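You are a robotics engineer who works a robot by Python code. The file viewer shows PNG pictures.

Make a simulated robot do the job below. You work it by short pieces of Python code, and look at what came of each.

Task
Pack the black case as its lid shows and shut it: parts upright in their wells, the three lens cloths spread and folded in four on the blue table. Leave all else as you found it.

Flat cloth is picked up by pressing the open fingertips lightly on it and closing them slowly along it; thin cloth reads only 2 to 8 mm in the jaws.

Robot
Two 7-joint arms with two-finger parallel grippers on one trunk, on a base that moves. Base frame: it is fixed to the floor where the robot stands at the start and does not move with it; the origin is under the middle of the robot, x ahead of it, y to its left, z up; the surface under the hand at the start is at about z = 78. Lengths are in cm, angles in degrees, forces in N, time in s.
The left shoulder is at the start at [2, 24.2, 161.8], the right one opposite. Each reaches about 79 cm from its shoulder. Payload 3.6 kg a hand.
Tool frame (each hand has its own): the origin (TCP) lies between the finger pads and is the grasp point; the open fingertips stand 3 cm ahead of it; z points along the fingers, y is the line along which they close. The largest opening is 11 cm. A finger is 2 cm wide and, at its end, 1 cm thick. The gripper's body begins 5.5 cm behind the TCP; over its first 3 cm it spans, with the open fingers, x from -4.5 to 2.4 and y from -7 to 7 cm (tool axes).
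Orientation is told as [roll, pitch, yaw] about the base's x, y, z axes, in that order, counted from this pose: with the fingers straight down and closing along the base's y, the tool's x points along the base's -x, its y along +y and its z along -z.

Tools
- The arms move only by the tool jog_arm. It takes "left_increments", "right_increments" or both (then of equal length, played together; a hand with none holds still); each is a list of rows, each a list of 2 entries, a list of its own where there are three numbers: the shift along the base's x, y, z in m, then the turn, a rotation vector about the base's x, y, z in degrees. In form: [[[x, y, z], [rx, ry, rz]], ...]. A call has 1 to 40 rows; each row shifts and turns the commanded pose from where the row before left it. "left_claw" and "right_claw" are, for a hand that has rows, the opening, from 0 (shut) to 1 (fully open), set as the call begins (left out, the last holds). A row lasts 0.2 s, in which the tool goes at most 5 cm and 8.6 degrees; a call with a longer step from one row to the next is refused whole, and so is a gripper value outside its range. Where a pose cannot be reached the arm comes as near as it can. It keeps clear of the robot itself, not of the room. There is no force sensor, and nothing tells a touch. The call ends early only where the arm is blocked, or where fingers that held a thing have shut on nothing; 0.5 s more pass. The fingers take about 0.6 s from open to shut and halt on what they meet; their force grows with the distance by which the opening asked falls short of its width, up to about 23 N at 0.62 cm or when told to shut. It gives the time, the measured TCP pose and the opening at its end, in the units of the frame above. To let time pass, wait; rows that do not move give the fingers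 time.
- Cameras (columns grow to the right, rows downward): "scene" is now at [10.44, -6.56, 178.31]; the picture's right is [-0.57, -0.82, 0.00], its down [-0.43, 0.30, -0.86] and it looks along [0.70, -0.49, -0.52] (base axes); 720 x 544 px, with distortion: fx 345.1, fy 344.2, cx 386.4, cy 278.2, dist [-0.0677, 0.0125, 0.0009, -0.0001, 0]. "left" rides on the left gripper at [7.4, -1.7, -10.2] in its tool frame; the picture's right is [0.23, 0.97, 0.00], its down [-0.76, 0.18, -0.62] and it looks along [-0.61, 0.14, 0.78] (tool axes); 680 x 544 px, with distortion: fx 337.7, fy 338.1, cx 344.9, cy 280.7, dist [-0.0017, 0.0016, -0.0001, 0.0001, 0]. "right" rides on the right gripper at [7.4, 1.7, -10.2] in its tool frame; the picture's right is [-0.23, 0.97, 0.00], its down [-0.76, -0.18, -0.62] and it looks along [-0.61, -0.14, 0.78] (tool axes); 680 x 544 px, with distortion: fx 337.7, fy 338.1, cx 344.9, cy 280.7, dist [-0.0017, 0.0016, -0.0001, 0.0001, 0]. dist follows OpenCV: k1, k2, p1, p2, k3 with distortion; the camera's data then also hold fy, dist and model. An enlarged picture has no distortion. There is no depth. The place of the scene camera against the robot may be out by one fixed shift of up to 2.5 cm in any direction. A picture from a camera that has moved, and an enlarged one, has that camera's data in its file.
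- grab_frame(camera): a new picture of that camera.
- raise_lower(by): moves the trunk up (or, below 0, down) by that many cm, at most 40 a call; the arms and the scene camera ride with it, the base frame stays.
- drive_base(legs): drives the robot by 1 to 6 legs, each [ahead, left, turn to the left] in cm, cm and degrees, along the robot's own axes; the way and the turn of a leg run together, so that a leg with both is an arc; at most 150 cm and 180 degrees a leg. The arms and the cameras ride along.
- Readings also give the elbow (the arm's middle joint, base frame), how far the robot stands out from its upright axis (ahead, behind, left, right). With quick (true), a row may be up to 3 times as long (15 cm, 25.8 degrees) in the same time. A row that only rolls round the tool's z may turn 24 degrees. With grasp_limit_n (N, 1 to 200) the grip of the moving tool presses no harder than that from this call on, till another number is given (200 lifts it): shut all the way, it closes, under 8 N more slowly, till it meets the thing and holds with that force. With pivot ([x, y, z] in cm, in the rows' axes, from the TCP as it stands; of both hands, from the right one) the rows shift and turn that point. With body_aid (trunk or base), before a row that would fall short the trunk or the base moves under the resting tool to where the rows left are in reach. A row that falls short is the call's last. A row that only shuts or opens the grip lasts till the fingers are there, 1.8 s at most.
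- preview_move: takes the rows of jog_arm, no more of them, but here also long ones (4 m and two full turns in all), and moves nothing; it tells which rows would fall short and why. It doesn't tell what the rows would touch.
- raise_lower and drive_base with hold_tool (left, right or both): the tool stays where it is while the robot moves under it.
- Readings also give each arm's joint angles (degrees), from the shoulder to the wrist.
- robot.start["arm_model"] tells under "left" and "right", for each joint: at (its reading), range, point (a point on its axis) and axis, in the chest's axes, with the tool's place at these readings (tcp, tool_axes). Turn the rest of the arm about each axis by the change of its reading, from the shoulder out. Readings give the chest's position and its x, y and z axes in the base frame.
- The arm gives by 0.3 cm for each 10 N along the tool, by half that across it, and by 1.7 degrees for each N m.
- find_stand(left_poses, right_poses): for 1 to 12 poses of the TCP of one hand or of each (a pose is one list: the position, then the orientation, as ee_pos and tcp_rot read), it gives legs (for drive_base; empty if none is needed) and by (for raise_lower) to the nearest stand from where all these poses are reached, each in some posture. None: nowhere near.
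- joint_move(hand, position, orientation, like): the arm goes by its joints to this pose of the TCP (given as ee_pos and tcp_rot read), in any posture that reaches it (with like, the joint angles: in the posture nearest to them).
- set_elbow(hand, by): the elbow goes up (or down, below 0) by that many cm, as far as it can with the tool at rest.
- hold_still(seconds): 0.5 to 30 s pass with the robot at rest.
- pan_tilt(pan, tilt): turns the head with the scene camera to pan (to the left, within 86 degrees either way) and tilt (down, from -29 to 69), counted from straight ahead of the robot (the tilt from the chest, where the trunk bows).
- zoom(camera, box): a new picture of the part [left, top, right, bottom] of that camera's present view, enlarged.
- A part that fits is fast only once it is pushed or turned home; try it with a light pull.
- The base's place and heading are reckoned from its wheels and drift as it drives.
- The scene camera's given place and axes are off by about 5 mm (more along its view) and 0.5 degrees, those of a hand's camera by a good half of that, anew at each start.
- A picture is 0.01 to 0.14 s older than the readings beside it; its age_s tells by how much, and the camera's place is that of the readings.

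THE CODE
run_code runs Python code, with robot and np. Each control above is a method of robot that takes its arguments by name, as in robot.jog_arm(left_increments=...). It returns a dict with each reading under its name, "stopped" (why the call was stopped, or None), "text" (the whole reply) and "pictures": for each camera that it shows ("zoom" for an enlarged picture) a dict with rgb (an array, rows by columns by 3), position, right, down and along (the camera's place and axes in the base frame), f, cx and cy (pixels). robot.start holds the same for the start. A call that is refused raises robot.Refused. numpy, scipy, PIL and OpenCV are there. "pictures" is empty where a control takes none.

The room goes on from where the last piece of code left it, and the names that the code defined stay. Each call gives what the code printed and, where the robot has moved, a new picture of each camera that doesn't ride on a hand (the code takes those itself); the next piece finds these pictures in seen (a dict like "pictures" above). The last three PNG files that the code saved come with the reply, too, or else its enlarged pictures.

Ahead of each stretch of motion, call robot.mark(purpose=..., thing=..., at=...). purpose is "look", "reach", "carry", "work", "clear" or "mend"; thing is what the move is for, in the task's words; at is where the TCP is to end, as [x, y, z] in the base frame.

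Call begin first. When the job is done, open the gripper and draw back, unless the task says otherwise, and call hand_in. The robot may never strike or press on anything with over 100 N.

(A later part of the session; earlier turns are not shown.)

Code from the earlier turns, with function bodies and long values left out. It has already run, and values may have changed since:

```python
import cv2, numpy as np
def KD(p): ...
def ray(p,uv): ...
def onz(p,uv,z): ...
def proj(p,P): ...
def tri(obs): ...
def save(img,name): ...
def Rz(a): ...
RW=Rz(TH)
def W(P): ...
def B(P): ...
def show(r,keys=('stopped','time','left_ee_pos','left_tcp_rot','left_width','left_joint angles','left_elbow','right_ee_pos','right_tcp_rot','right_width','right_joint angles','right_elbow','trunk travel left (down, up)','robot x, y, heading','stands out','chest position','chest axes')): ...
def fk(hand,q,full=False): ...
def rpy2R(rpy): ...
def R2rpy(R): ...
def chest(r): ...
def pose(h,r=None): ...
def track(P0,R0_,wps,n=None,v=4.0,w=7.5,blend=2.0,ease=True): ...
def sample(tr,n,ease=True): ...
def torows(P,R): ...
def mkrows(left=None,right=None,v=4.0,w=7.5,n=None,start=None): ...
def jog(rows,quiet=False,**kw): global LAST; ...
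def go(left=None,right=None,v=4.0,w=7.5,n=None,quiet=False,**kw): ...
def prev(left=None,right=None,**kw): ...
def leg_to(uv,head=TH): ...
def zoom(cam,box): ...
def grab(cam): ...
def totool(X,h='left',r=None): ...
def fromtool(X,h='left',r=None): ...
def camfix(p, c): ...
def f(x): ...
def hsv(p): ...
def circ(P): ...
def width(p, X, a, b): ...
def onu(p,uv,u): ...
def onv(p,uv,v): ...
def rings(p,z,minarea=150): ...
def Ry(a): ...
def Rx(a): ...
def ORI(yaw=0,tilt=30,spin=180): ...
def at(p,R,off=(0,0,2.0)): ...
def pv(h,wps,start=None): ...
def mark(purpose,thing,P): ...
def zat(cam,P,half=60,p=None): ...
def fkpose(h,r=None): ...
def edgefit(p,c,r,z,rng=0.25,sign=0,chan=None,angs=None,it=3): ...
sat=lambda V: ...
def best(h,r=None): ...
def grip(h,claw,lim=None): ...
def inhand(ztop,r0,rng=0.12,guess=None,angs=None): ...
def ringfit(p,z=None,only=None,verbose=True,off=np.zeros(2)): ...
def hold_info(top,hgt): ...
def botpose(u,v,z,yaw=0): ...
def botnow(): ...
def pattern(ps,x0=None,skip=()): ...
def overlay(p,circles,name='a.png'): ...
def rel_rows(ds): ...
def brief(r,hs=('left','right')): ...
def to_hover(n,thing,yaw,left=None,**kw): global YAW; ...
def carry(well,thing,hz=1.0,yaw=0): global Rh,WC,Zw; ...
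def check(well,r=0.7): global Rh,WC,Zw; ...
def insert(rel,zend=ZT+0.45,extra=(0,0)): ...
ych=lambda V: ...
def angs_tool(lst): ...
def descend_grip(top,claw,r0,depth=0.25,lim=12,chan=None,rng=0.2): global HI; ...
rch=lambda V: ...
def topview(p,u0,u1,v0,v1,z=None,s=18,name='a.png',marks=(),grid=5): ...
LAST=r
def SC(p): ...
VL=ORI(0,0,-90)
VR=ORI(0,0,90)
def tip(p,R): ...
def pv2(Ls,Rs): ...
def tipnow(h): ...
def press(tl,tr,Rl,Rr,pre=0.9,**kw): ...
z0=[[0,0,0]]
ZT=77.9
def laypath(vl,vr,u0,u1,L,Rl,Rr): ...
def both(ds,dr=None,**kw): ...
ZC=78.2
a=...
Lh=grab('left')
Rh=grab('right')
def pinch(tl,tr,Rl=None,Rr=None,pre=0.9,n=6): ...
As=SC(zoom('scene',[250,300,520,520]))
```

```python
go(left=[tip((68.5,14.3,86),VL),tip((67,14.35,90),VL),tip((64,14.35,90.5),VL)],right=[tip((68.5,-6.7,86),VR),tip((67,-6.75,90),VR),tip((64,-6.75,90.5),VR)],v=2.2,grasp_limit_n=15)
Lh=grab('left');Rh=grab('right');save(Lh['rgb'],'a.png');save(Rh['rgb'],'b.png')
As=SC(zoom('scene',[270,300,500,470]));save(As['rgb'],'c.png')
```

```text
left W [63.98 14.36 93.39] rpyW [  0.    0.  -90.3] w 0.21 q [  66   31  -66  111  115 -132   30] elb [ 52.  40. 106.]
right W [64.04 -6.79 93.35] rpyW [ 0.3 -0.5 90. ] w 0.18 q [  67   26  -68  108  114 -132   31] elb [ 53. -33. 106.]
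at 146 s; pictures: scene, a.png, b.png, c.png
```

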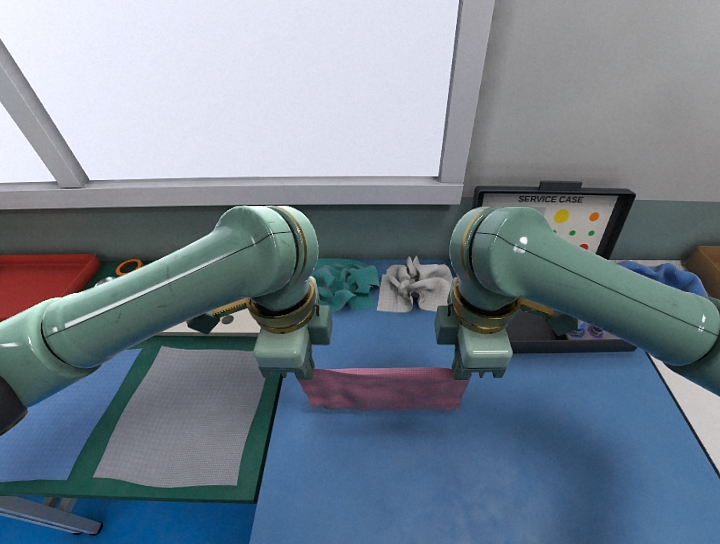

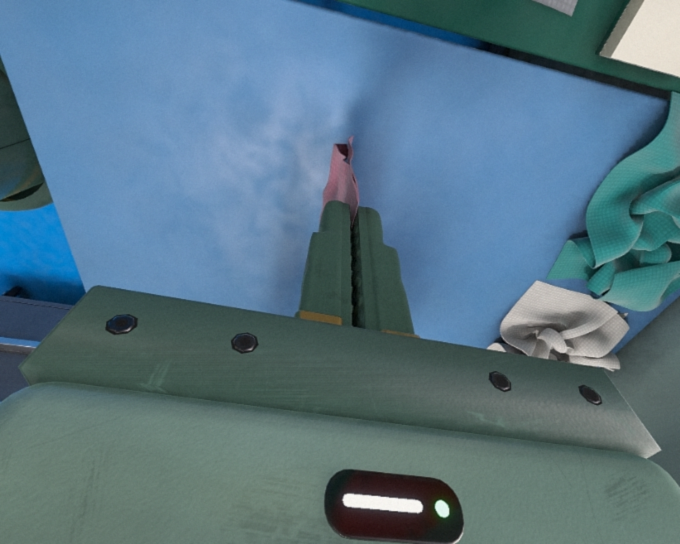

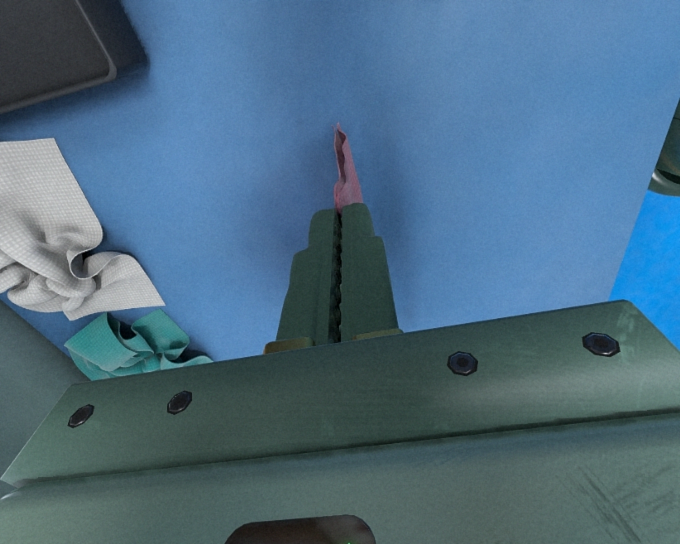

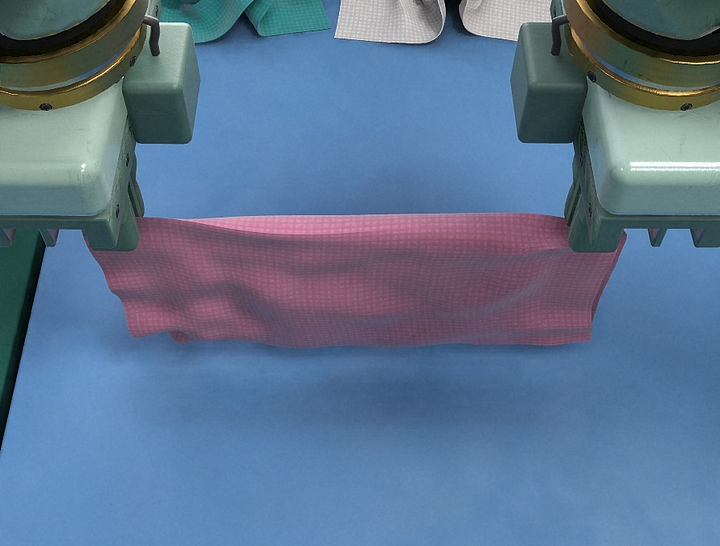

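```python
pts=[(65.3,10.7),(69,7.6),(73,3.8),(76,1.1),(77,0.55)]
go(left=[tip((u,14.35,ZT+h),VL) for u,h in pts],right=[tip((u,-6.75,ZT+h),VR) for u,h in pts],v=2.0)
As0=SC(zoom('scene',[270,300,500,470]));save(As0['rgb'],'a.png')
mark('clear','pink lens cloth',tip((79,-6.7,83),VR)[0])
both([[0.3,0,0.1],[1.0,0,0.4],[0.9,0,1.2],[0.2,0,2.0],[0,0,1.0]],left_claw=0.2,right_claw=0.2)
As=SC(zoom('scene',[270,300,500,470]))
topview(As,58,88,-14,20,z=ZC+0.2,s=20,name='b.png');
Lh=grab('left');Rh=grab('right');save(np.hstack([Lh['rgb'][60:340],Rh['rgb'][60:340]]),'c.png')
```

```text
left W [76.96 14.35 81.47] rpyW [  0.3   0.1 -90. ] w 0.21 q [  60   12  -57   63   82 -110  -15] elb [ 53.  31. 102.]
right W [77.   -6.74 81.48] rpyW [-0.2  0.4 90.2] w 0.18 q [  61    8  -58   59   81 -110  -15] elb [ 53. -24. 103.]
left W [79.39 14.34 86.1 ] rpyW [  0.1  -0.2 -89.8] w 2.21 q [  66   11  -55   60   88 -116  -14] elb [ 55.  30. 105.]
right W [79.38 -6.68 86.13] rpyW [-0.2  0.4 90.2] w 2.18 q [  67    6  -56   55   86 -115  -14] elb [ 55. -23. 105.]
at 151 s; pictures: scene, a.png, b.png, c.png
```

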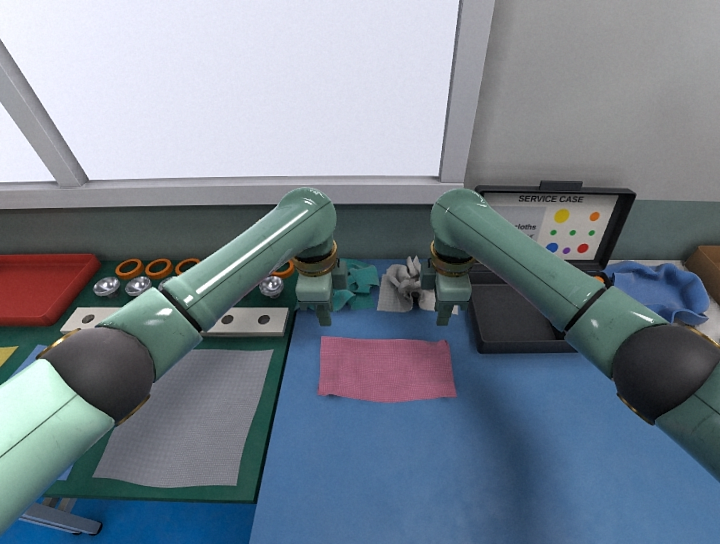

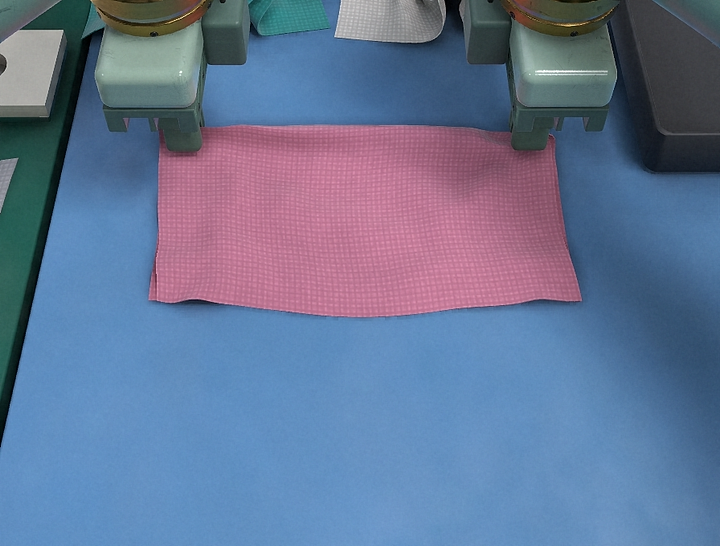

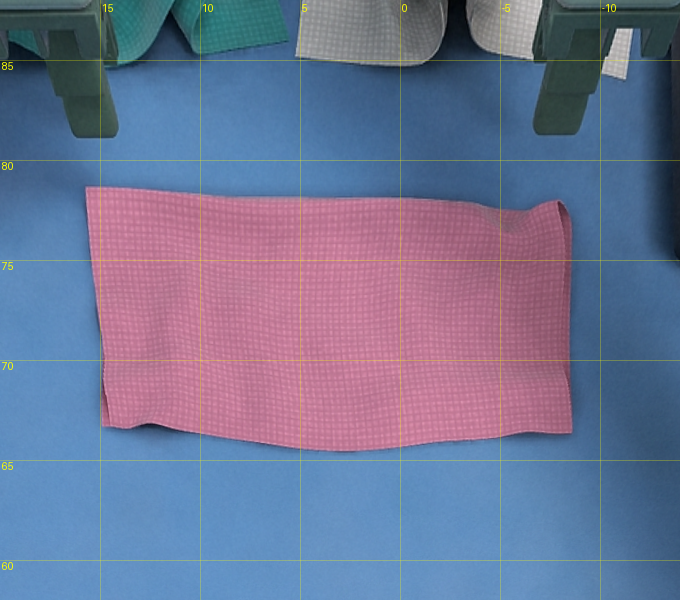

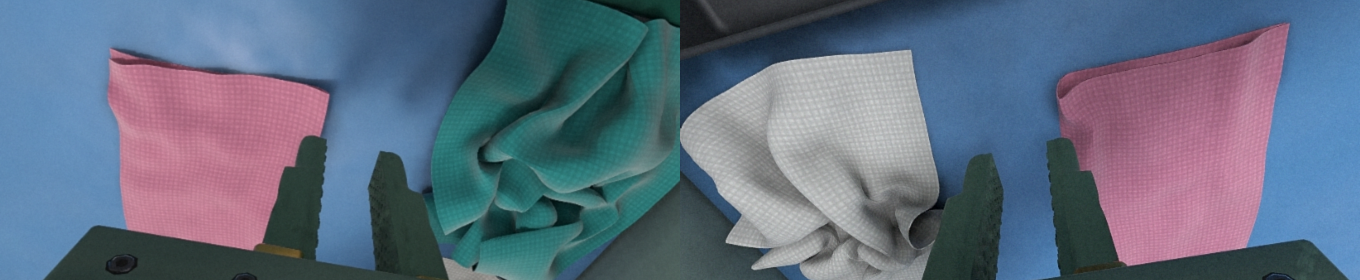

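```python
VF=ORI(0,0,180)
mark('reach','pink lens cloth (second fold)',tip((72.1,3.4,78),VF)[0])
go(left=[tip((76,30,88),ORI(0,8,-120)),tip((75,36,90),ORI(-20,20,-150))],right=[tip((74,0,83.5),ORI(0,0,150)),tip((72.1,3.4,81.5),VF)],right_claw=0.36)
pinch(None,(72.1,3.4,77.8),None,VF,n=7)
Rh=grab('right');save(Rh['rgb'],'a.png')
As=SC(zoom('scene',[270,300,500,470]));save(As['rgb'],'b.png')
```

```text
left W [74.04 36.4  92.87] rpyW [  10.5   17.3 -168.4] w 2.21 q [  45   52  -34  101   90 -101 -109] elb [ 42.  50. 105.]
right W [72.12  3.28 84.43] rpyW [ -0.2  -0.3 179.9] w 3.98 q [  62    0  -63   65   86 -117  -86] elb [ 54. -19. 103.]
right tip [72.12  3.46 78.03]
right W [72.09  3.49 80.99] rpyW [   0.3    0.3 -179.9] w 0.21 q [  60   -2  -64   60   80 -110  -92] elb [ 53. -18. 102.]
at 159 s; pictures: scene, a.png, b.png
```

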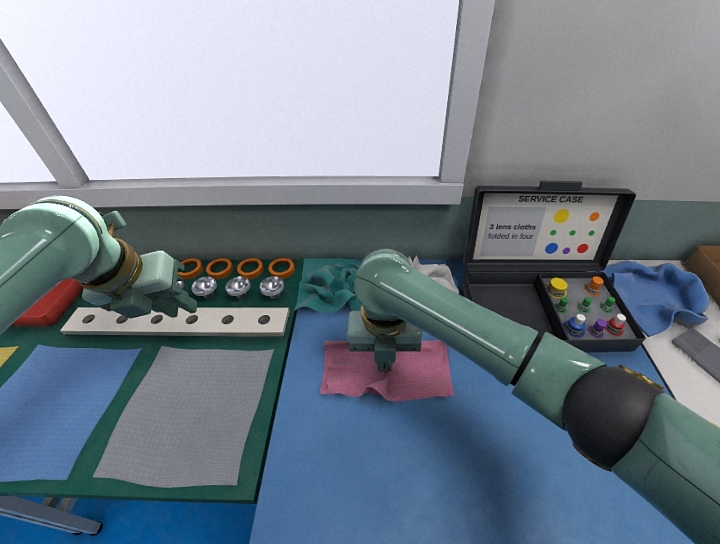

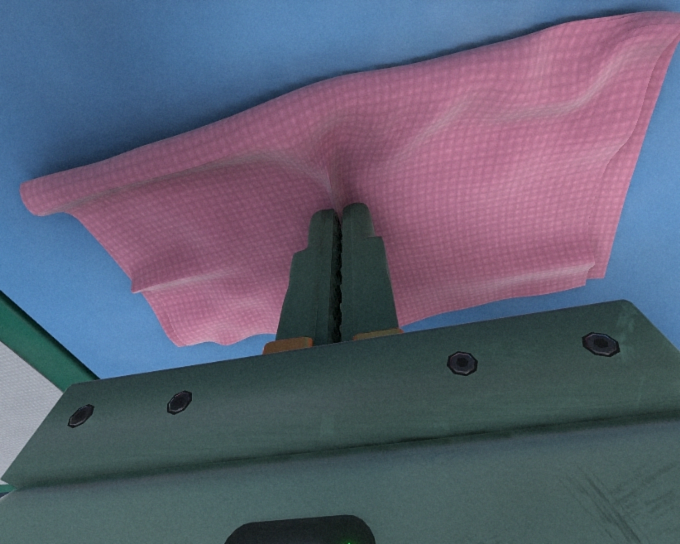

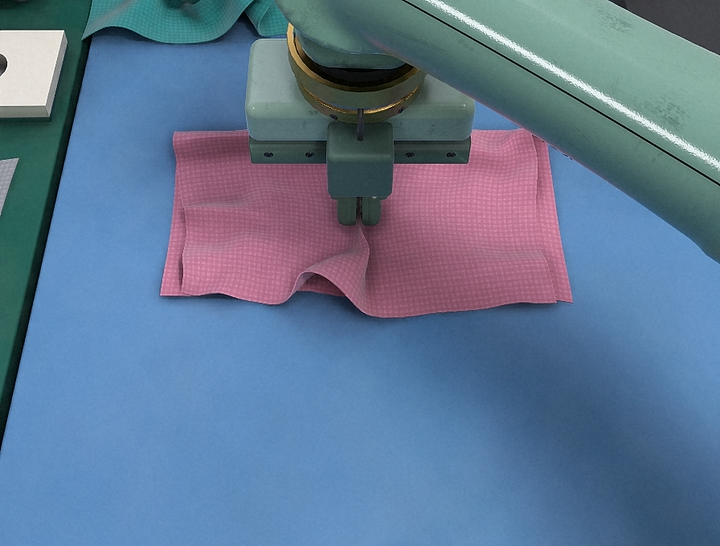

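```python
A0=SC(zoom('scene',[340,360,430,420]));save(A0['rgb'],'a.png')
jog({'right_increments':rel_rows([[0,0,0.8],[0,0,1.2],[0,0,1.0]])})
As=SC(zoom('scene',[300,320,480,440]));save(As['rgb'],'b.png')
Rh=grab('right');save(Rh['rgb'],'c.png')
```

```text
right W [72.12  3.47 83.86] rpyW [  0.3   0.3 180. ] w 0.21 q [  62   -1  -63   64   84 -116  -87] elb [ 53. -19. 103.]
at 160 s; pictures: scene, a.png, b.png, c.png
```

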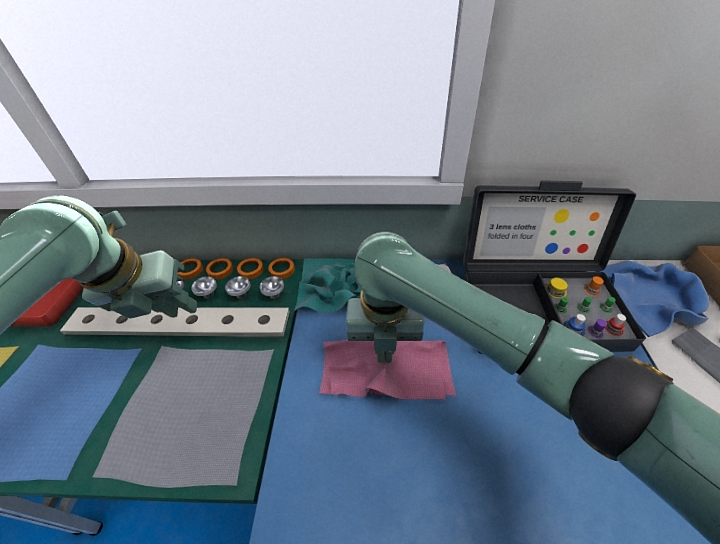

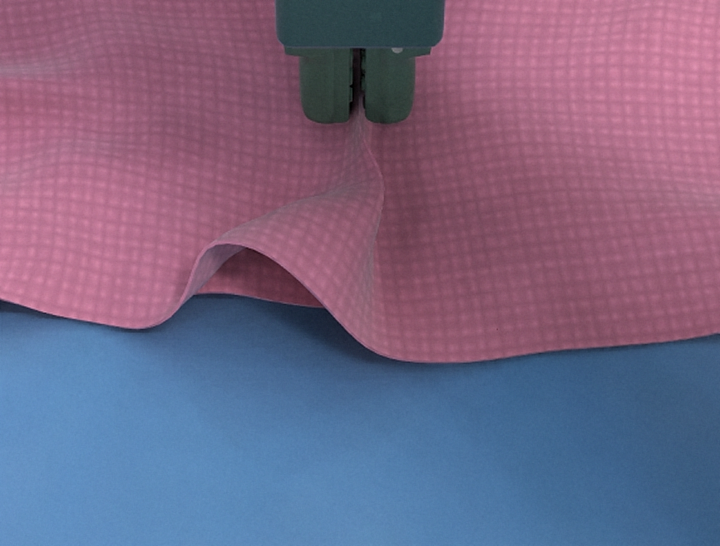

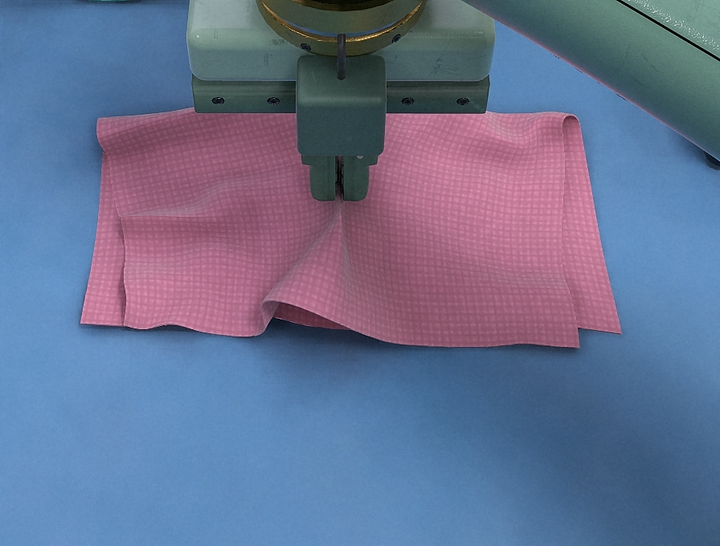

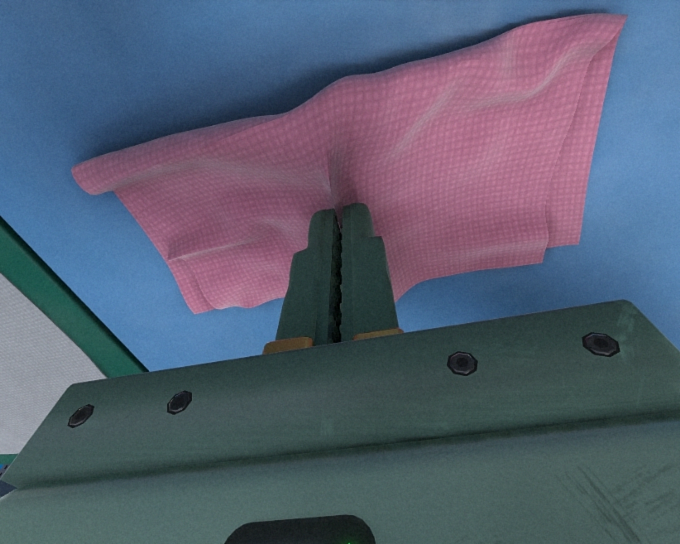

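```python
mark('mend','pink lens cloth',tip((72.1,3.4,78),VF)[0])
jog({'right_increments':rel_rows([[0,0,-1.2],[0,0,-1.2],[0,0,-0.62]])},quiet=True);print(tipnow('right'))
jog({'right_increments':rel_rows([[0,0,0],[0,0,0]])},right_claw=0.38)
mark('reach','pink lens cloth (second fold)',tip((72.1,-7,78),VF)[0])
go(right=[tip((72.1,3.3,80.5),VF),tip((72.1,0,82.5),VF),tip((72.1,-7,81.5),VF)],v=2.5)
Rh=grab('right');save(Rh['rgb'],'c.png')
As=SC(zoom('scene',[300,320,480,440]));save(As['rgb'],'b.png')
topview(Rh,60,84,-14,20,z=ZC+0.1,s=20,name='a.png');
```

```text
[72.06  3.4  77.99]
right W [72.12  3.46 81.  ] rpyW [   0.3    0.3 -179.9] w 4.13 q [  60   -2  -64   60   80 -110  -92] elb [ 53. -18. 102.]
right W [72.07 -7.05 84.3 ] rpyW [ -0.2  -0.4 179.6] w 4.21 q [  58   16  -60   80   91 -120  -88] elb [ 52. -28. 102.]
at 164 s; pictures: scene, c.png, b.png, a.png
```

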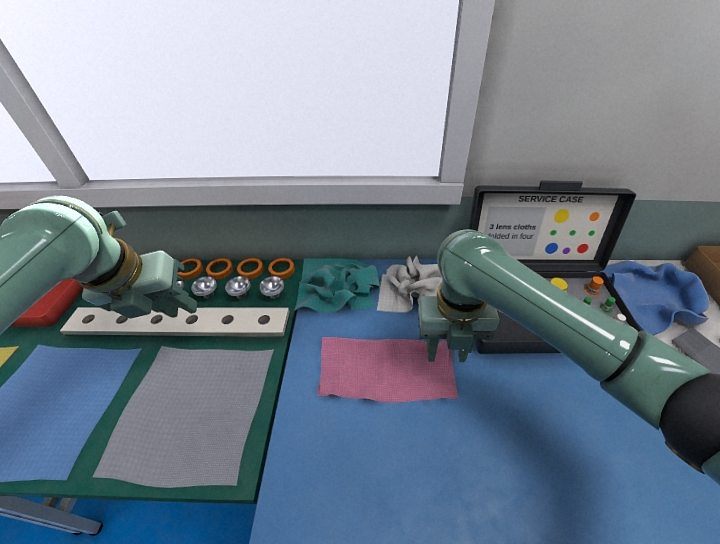

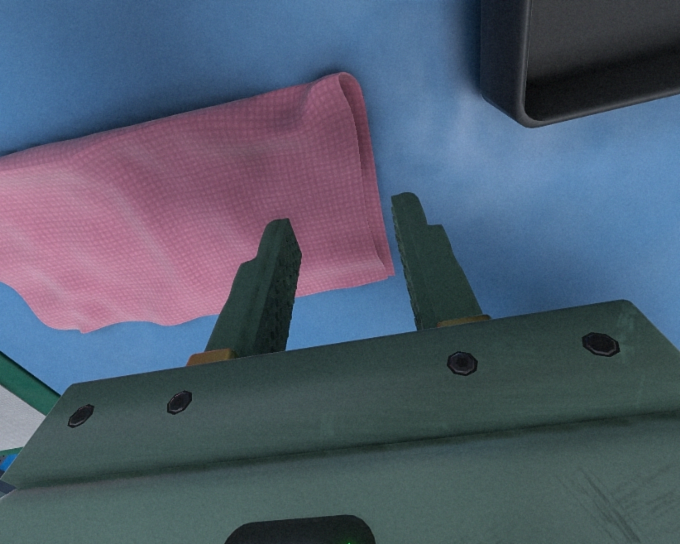

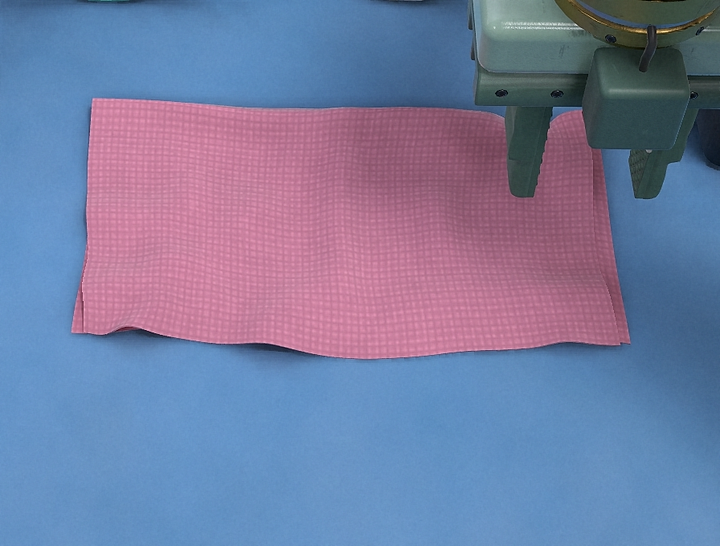

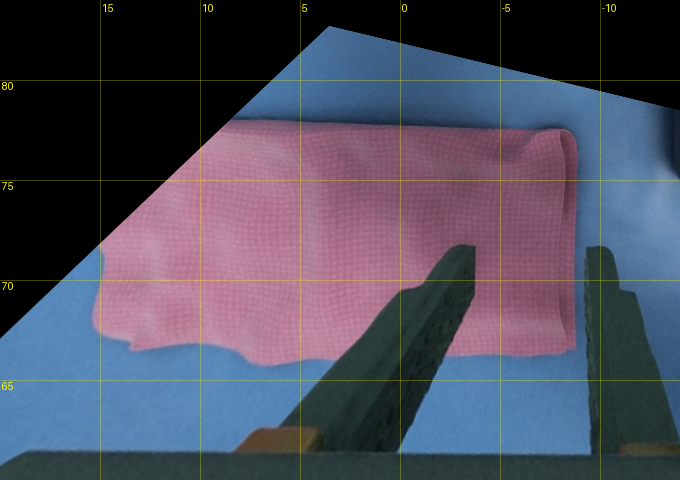

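```python
def RxW(a): return RW@Rx(a)@RW.T
VFr=RxW(1.5)@VF
pv2(None,[tip((72,-6.8,78),VF),tip((72,3.3,85.5),VF),tip((72,12,79),VF),tip((72,15,83),VF)])
press(None,(71.9,-6.85,77.75),None,VFr,right_claw=0.275)
Zr=zoom('right',[250,130,450,290]);save(Zr['rgb'],'a.png')
t0=LAST['time']
jog({'right_increments':rel_rows([[0,0.8,0],[0,0.6,0]]+z0*4)},right_claw=0,grasp_limit_n=5);print(LAST['time']-t0,tipnow('right'))
Rh=grab('right');save(Rh['rgb'],'c.png')
As=SC(zoom('scene',[300,320,480,440]));save(As['rgb'],'b.png')
```

```text
every row is in reach
right W [71.92 -6.89 80.98] rpyW [ -1.4   0.1 180. ] w 3.04 q [  55   15  -59   76   84 -113  -95] elb [ 51. -27. 100.]
right tip [71.93 -6.79 78.02]
right W [71.89 -5.44 80.97] rpyW [  -1.5    0.3 -179.9] w 0.7 q [  55   13  -60   76   84 -113  -94] elb [ 51. -26. 100.]
1.8000000000000114 [71.91 -5.36 77.99]
at 166 s; pictures: scene, a.png, c.png, b.png
```

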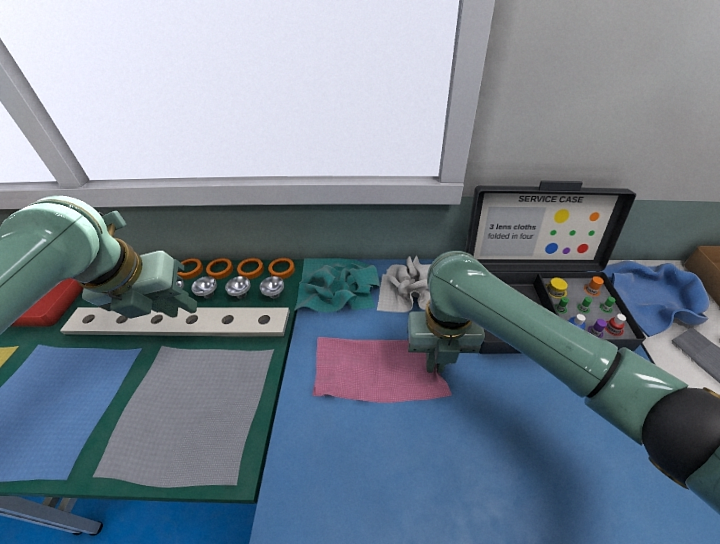

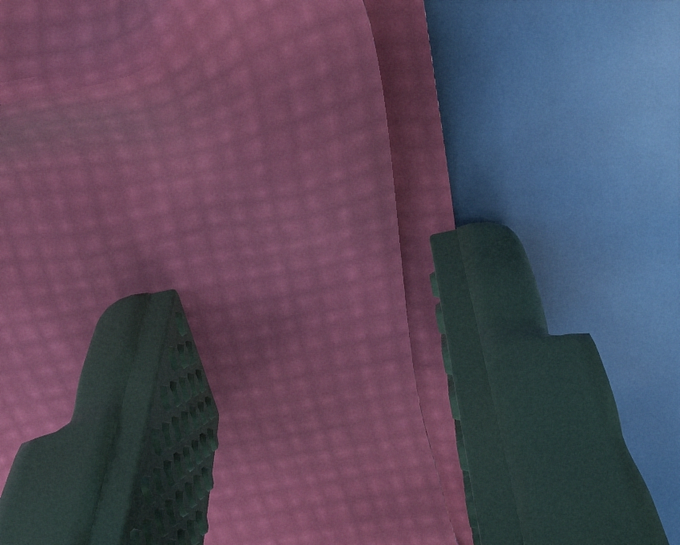

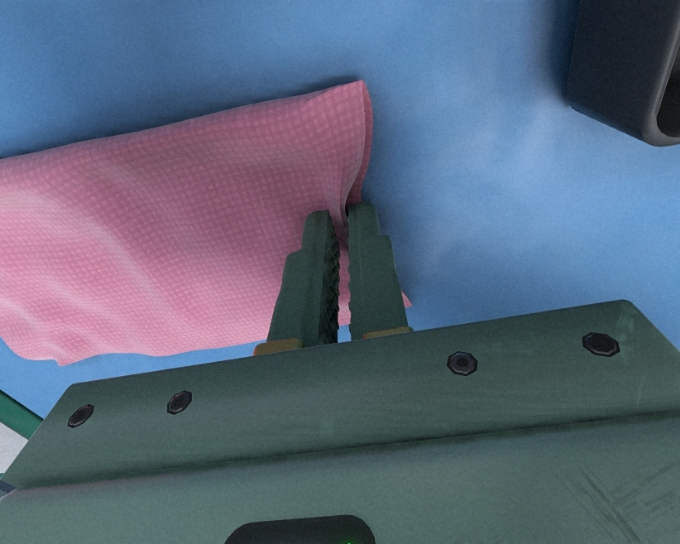

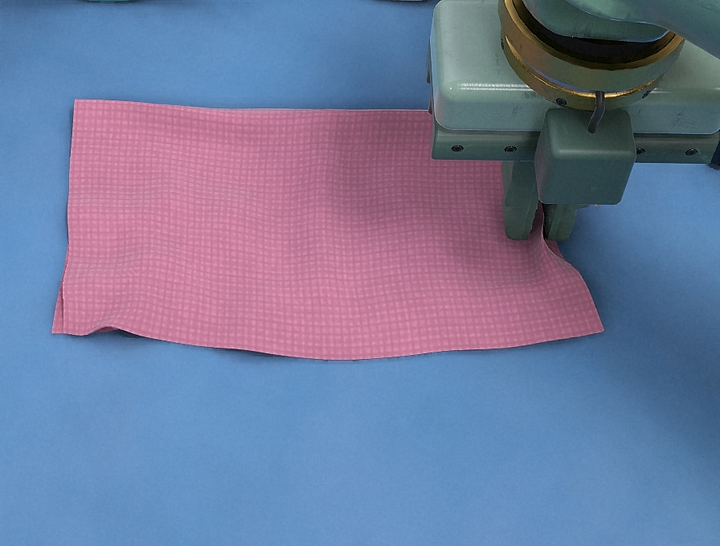

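```python
jog({'right_increments':rel_rows([[0,0,0]])},right_claw=0,grasp_limit_n=18)
mark('work','pink lens cloth (second fold)',tip((72,12.5,79),VF)[0])
go(right=[tip((72,-4.3,81),VF),tip((72,-1.5,83.5),VF)],v=1.8)
Rh=grab('right');save(Rh['rgb'],'c.png')
As=SC(zoom('scene',[300,320,480,440]));save(As['rgb'],'b.png')
```

```text
right W [71.92 -5.44 80.98] rpyW [  -1.7    0.4 -179.8] w 0.21 q [  55   13  -60   75   84 -112  -94] elb [ 51. -26. 100.]
right W [71.95 -1.55 86.33] rpyW [   0.1   -0.1 -179.9] w 0.21 q [  62    8  -62   76   92 -123  -83] elb [ 54. -24. 103.]
at 168 s; pictures: scene, c.png, b.png
```

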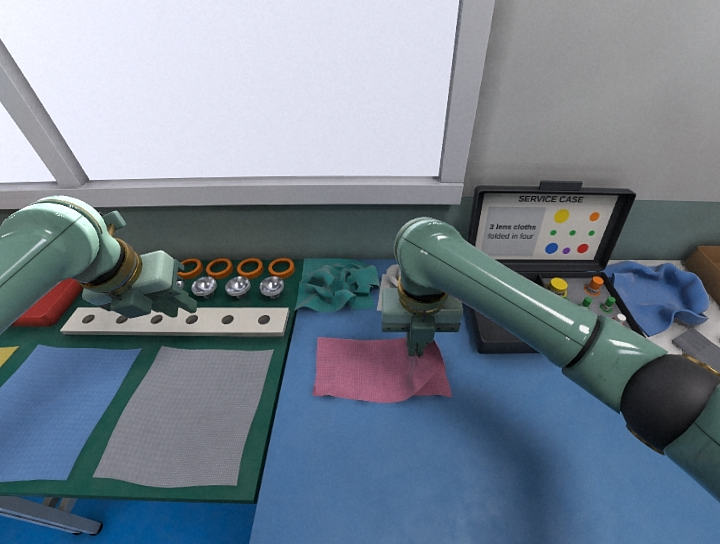

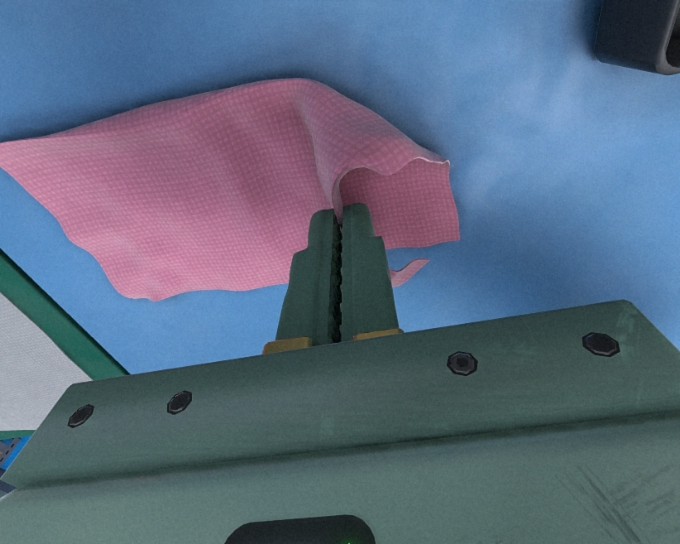

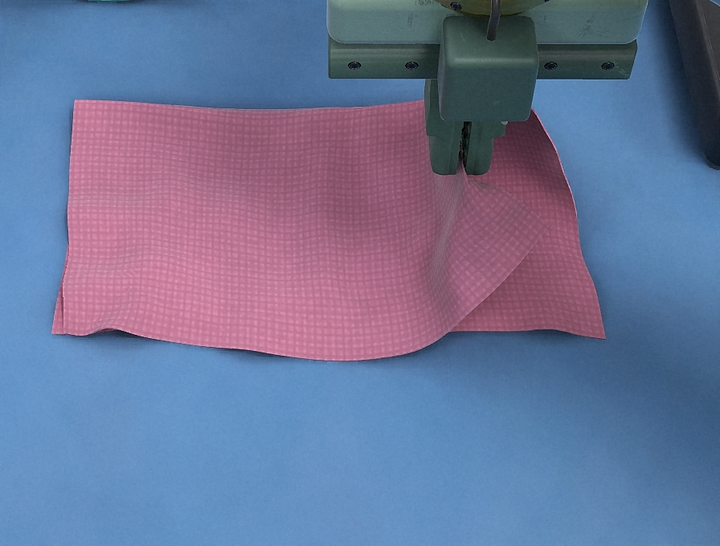

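```python
mark('mend','pink lens cloth',tip((72,-6.4,78),VF)[0])
go(right=[tip((72,-4.2,81),VF),tip((72,-5.3,78.9),VF),tip((72,-5.4,77.95),VF)],v=1.8,quiet=True);print(tipnow('right'))
jog({'right_increments':rel_rows([[0,-0.4,0],[0,-0.5,0],[0,-0.3,0.3],[0,0,1.2],[0,0,1.5]])},right_claw=0.27)
go(right=[tip((70,0,82.5),VF),tip((68.3,4,81.5),VF)],v=3)
Rh=grab('right');save(Rh['rgb'],'c.png')
As=SC(zoom('scene',[300,320,480,440]));save(As['rgb'],'b.png')
topview(As,60,84,-14,20,z=ZC,s=20,name='a.png');
```

```text
[72.03 -5.45 77.99]
right W [72.01 -6.62 83.94] rpyW [  0.1   0.  180. ] w 3.02 q [  58   15  -59   79   89 -120  -89] elb [ 52. -27. 101.]
right W [68.3   3.97 84.48] rpyW [  0.1   0.  180. ] w 3.02 q [  59    2  -66   76   89 -122  -77] elb [ 53. -20. 101.]
at 173 s; pictures: scene, c.png, b.png, a.png
```

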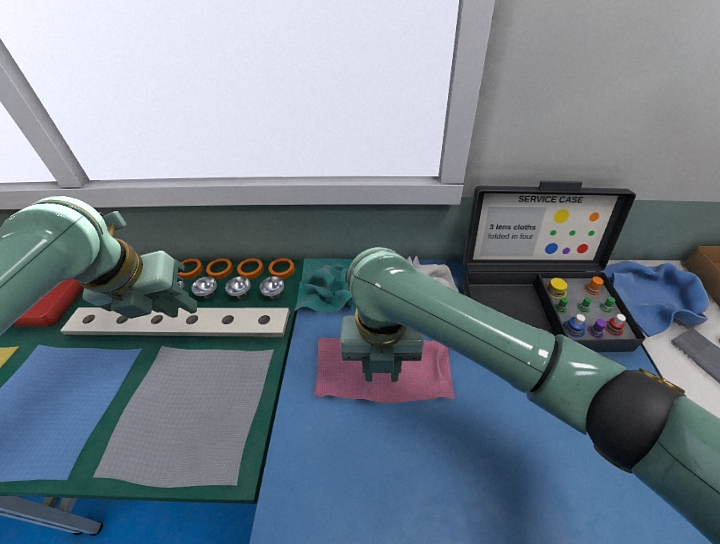

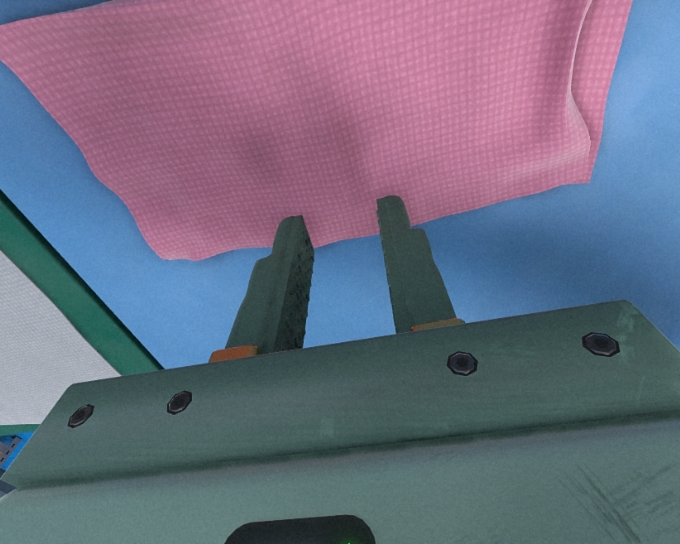

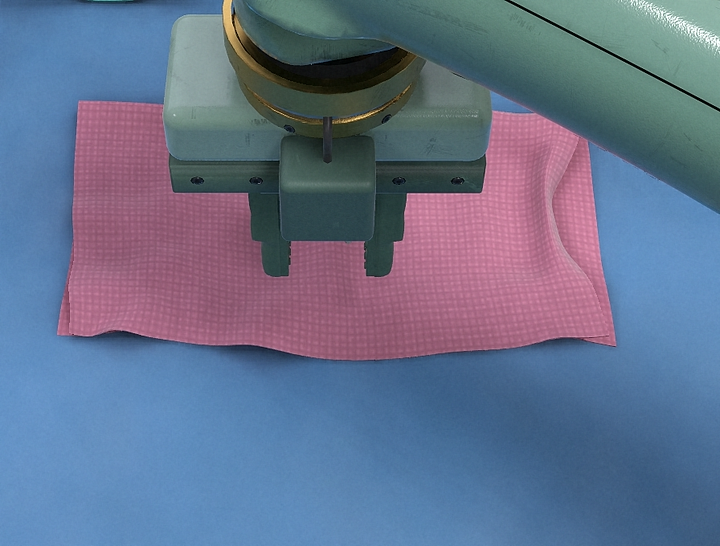

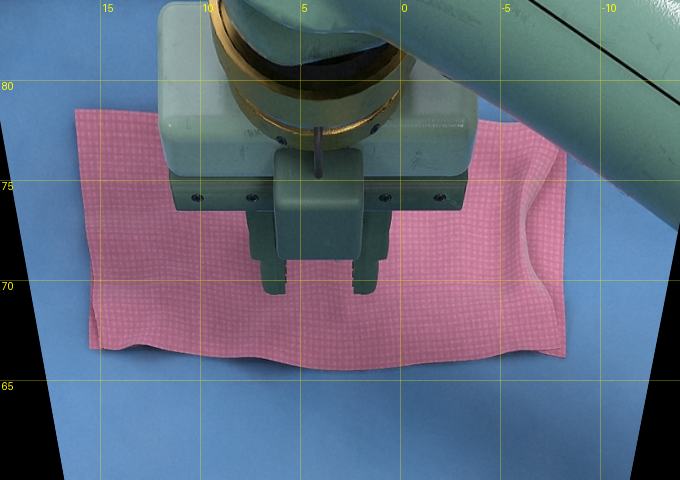

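```python
mark('work','pink lens cloth (second fold)',tip((70.3,4,78),VF)[0])
press(None,(68.3,3.9,77.9),None,VF,quiet=True)
jog({'right_increments':rel_rows([[0.5,0,0],[0.8,0,0],[0.7,0,0]])});print(tipnow('right'))
As=SC(zoom('scene',[300,320,480,440]));save(As['rgb'],'b.png')
topview(As,60,84,-14,20,z=ZC,s=20,name='a.png');
```

```text
right tip [68.26  3.98 78.06]
right W [70.24  3.94 81.  ] rpyW [   0.1   -0.1 -179.9] w 2.99 q [  58   -1  -65   65   81 -112  -88] elb [ 52. -19. 101.]
[70.2   3.95 78.02]
at 175 s; pictures: scene, b.png, a.png
```

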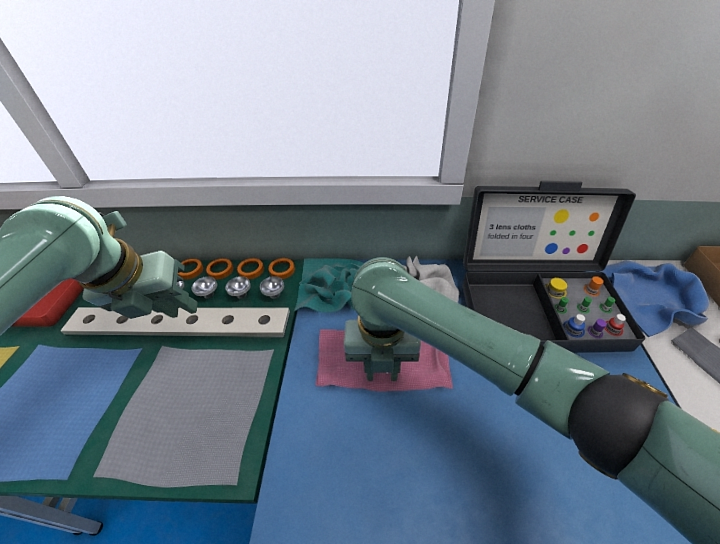

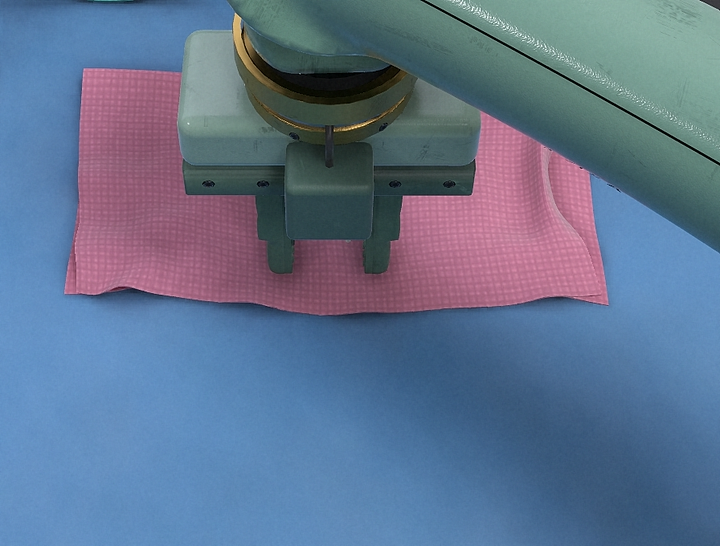

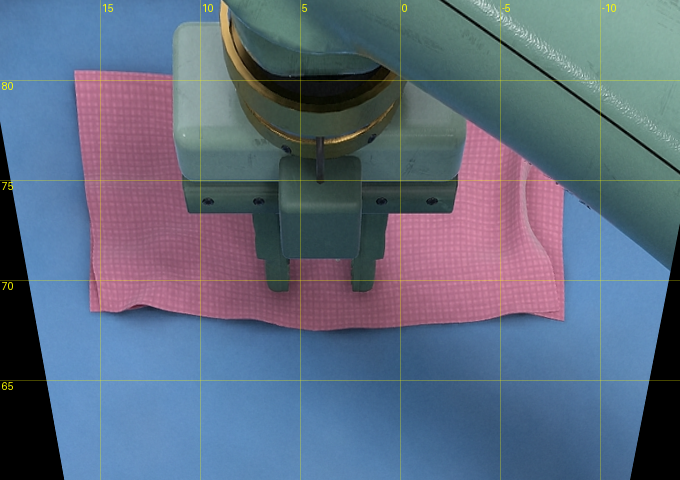

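```python
mark('work','pink lens cloth (second fold)',tip((74,3.9,78),VF)[0])
go(right=[tip((70.2,3.95,79.6),VF),tip((72,3.9,80.3),VF),tip((73.9,3.9,79.6),VF)],v=1.5,quiet=True)
press(None,(73.9,3.9,77.45),None,VF,pre=1.3,right_claw=0.42,quiet=True)
t0=LAST['time']
jog({'right_increments':rel_rows(z0)},right_claw=0,grasp_limit_n=7.9);print(LAST['time']-t0,tipnow('right'))
Rh=grab('right');save(Rh['rgb'],'c.png')
As=SC(zoom('scene',[300,320,480,440]));save(As['rgb'],'b.png')
```

```text
right tip [73.94  3.9  78.  ]
right W [73.94  3.94 80.98] rpyW [   0.     0.5 -179.9] w 1.01 q [  62   -5  -64   51   78 -106  -98] elb [ 53. -16. 103.]
3.700000000000017 [73.97  3.95 78.01]
at 181 s; pictures: scene, c.png, b.png
```

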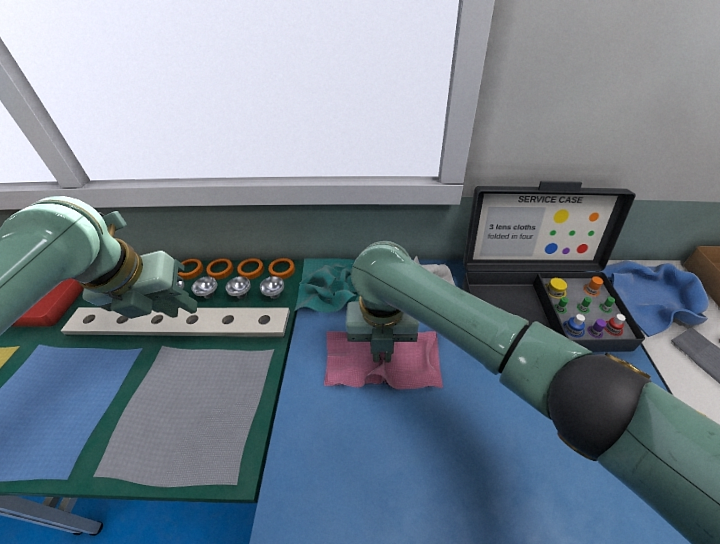

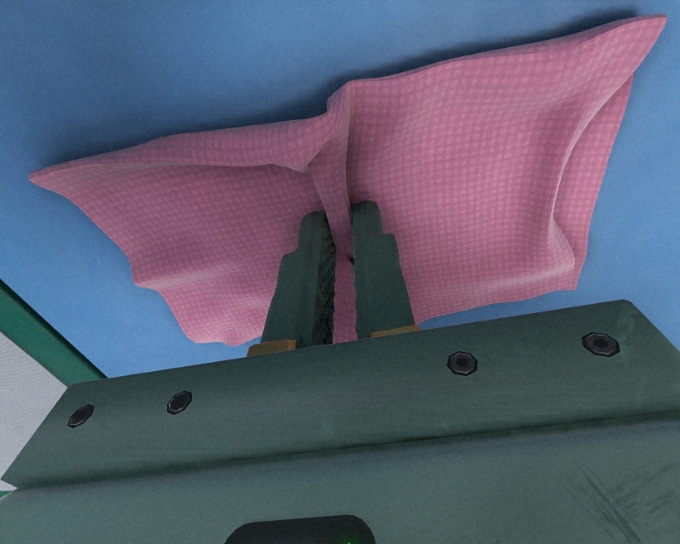

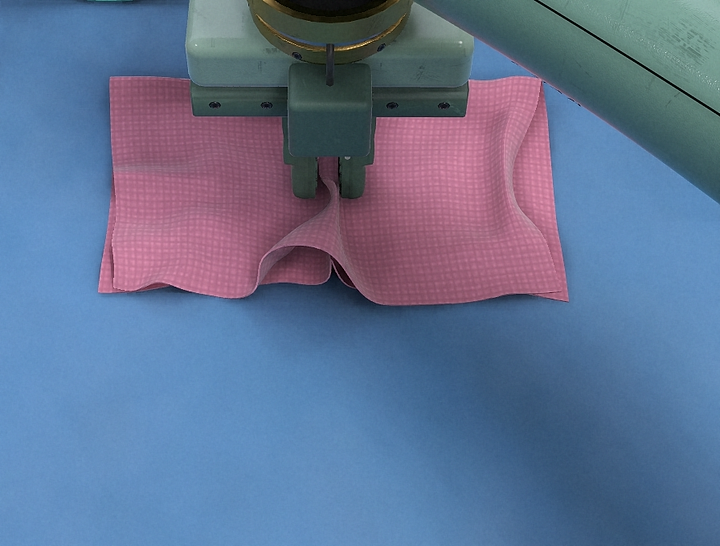

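```python
jog({'right_increments':rel_rows(z0)},right_claw=0,grasp_limit_n=20)
Rh=grab('right');save(Rh['rgb'],'c.png')
As=SC(zoom('scene',[300,320,480,440]));save(As['rgb'],'b.png')
```

```text
right W [73.95  3.94 80.98] rpyW [   0.     0.1 -179.8] w 0.96 q [  62   -6  -64   51   78 -106  -98] elb [ 53. -16. 103.]
at 182 s; pictures: scene, c.png, b.png
```

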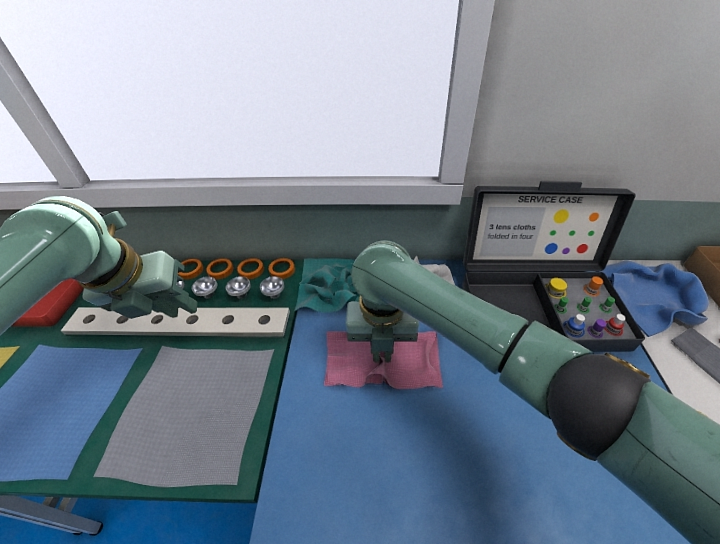

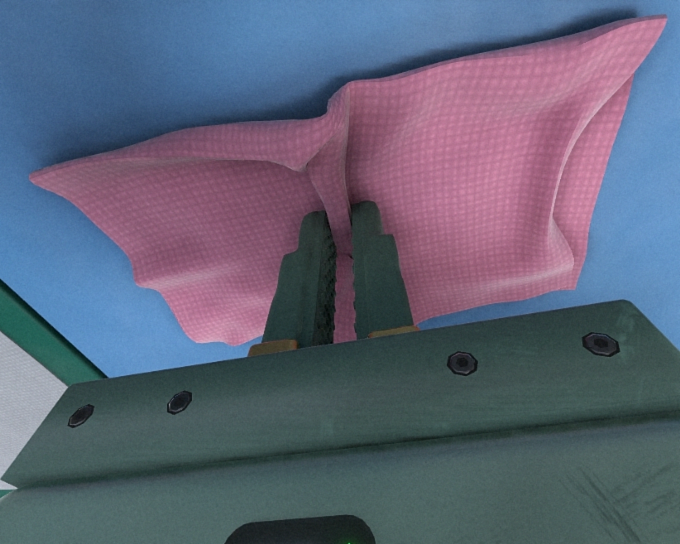

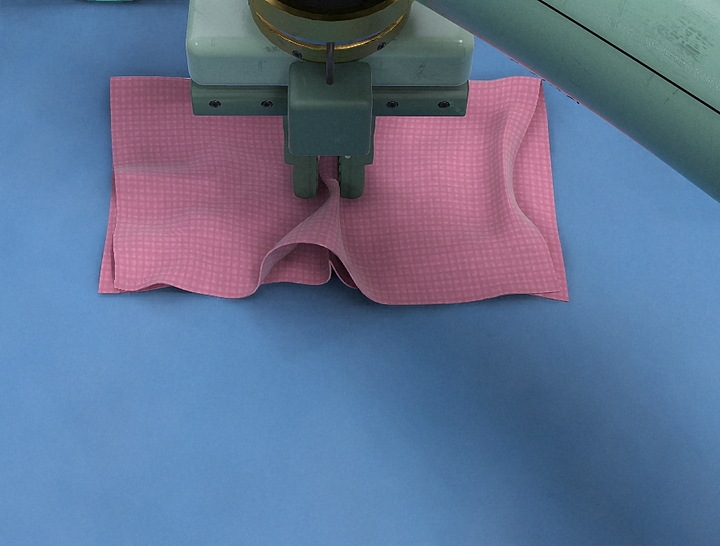

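```python
jog({'right_increments':rel_rows([[0,0,0.45],[0,0,0.1],[0,0,0.1],[0,0,0.8],[0,0,1.5],[0,0,1.5]])})
Rh=grab('right');save(Rh['rgb'],'c.png')
As=SC(zoom('scene',[300,320,480,440]));save(As['rgb'],'b.png')
```

```text
right W [73.96  3.86 84.88] rpyW [  0.   0. 180.] w 0.94 q [  64   -4  -62   58   84 -115  -91] elb [ 54. -17. 104.]
at 183 s; pictures: scene, c.png, b.png
```

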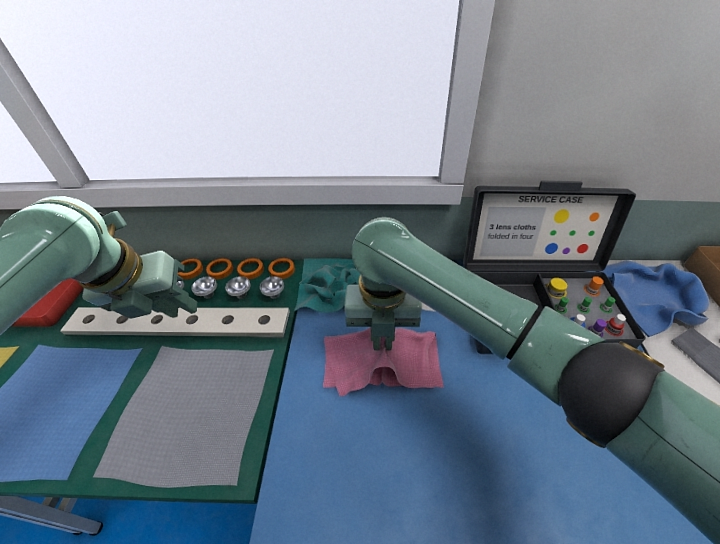

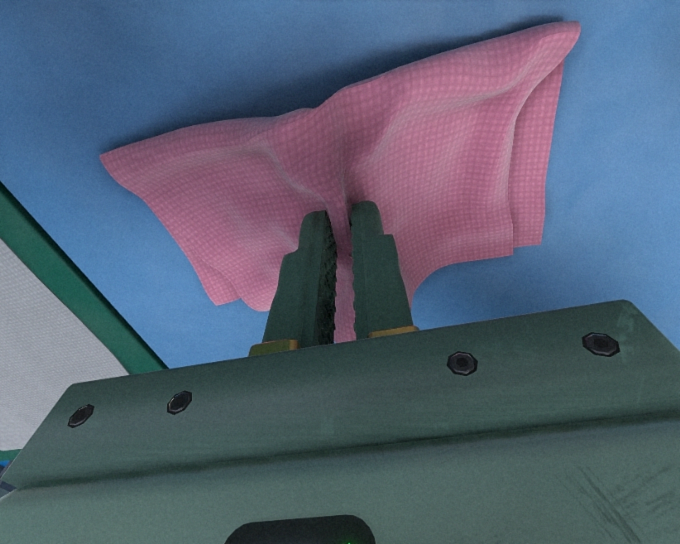

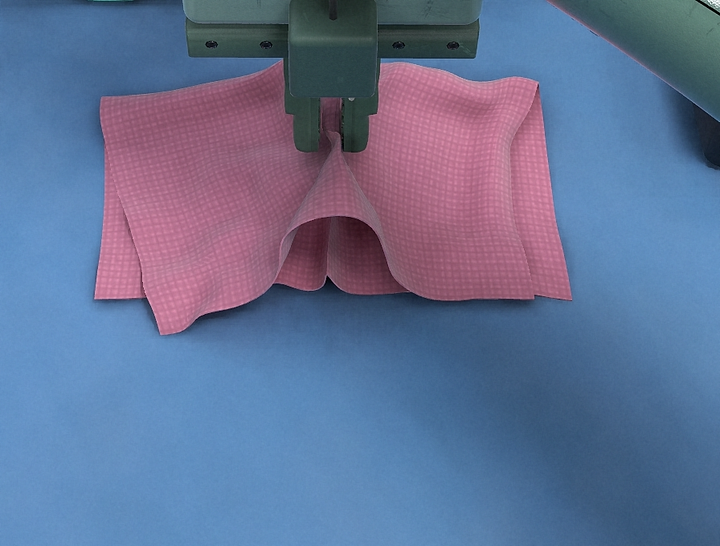

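```python
mark('mend','pink lens cloth (second fold)',tip((74,3.9,78),VF)[0])
go(right=[tip((73.95,3.9,78.5),VF)],v=1.5,quiet=True)
As=SC(zoom('scene',[300,320,480,440]));save(As['rgb'],'a.png')
jog({'right_increments':rel_rows([[0,0,0.05],[0,0,-0.55],[0,0,-0.4]])},right_claw=0.25);print(tipnow('right'))
As=SC(zoom('scene',[300,320,480,440]));save(As['rgb'],'b.png')
t0=LAST['time']
jog({'right_increments':rel_rows(z0)},right_claw=0,grasp_limit_n=200);print(LAST['time']-t0,tipnow('right'))
As=SC(zoom('scene',[300,320,480,440]));save(As['rgb'],'c.png')
```

```text
right W [73.89  3.98 80.99] rpyW [   0.1    0.1 -179.9] w 2.73 q [  62   -6  -63   51   78 -106  -98] elb [ 53. -16. 103.]
[73.87  3.97 78.  ]
right W [73.88  4.   80.99] rpyW [  0.2   0.5 180. ] w 0.88 q [  62   -6  -63   51   78 -106  -98] elb [ 53. -16. 103.]
1.1000000000000227 [73.9   4.   78.02]
at 187 s; pictures: scene, a.png, b.png, c.png
```

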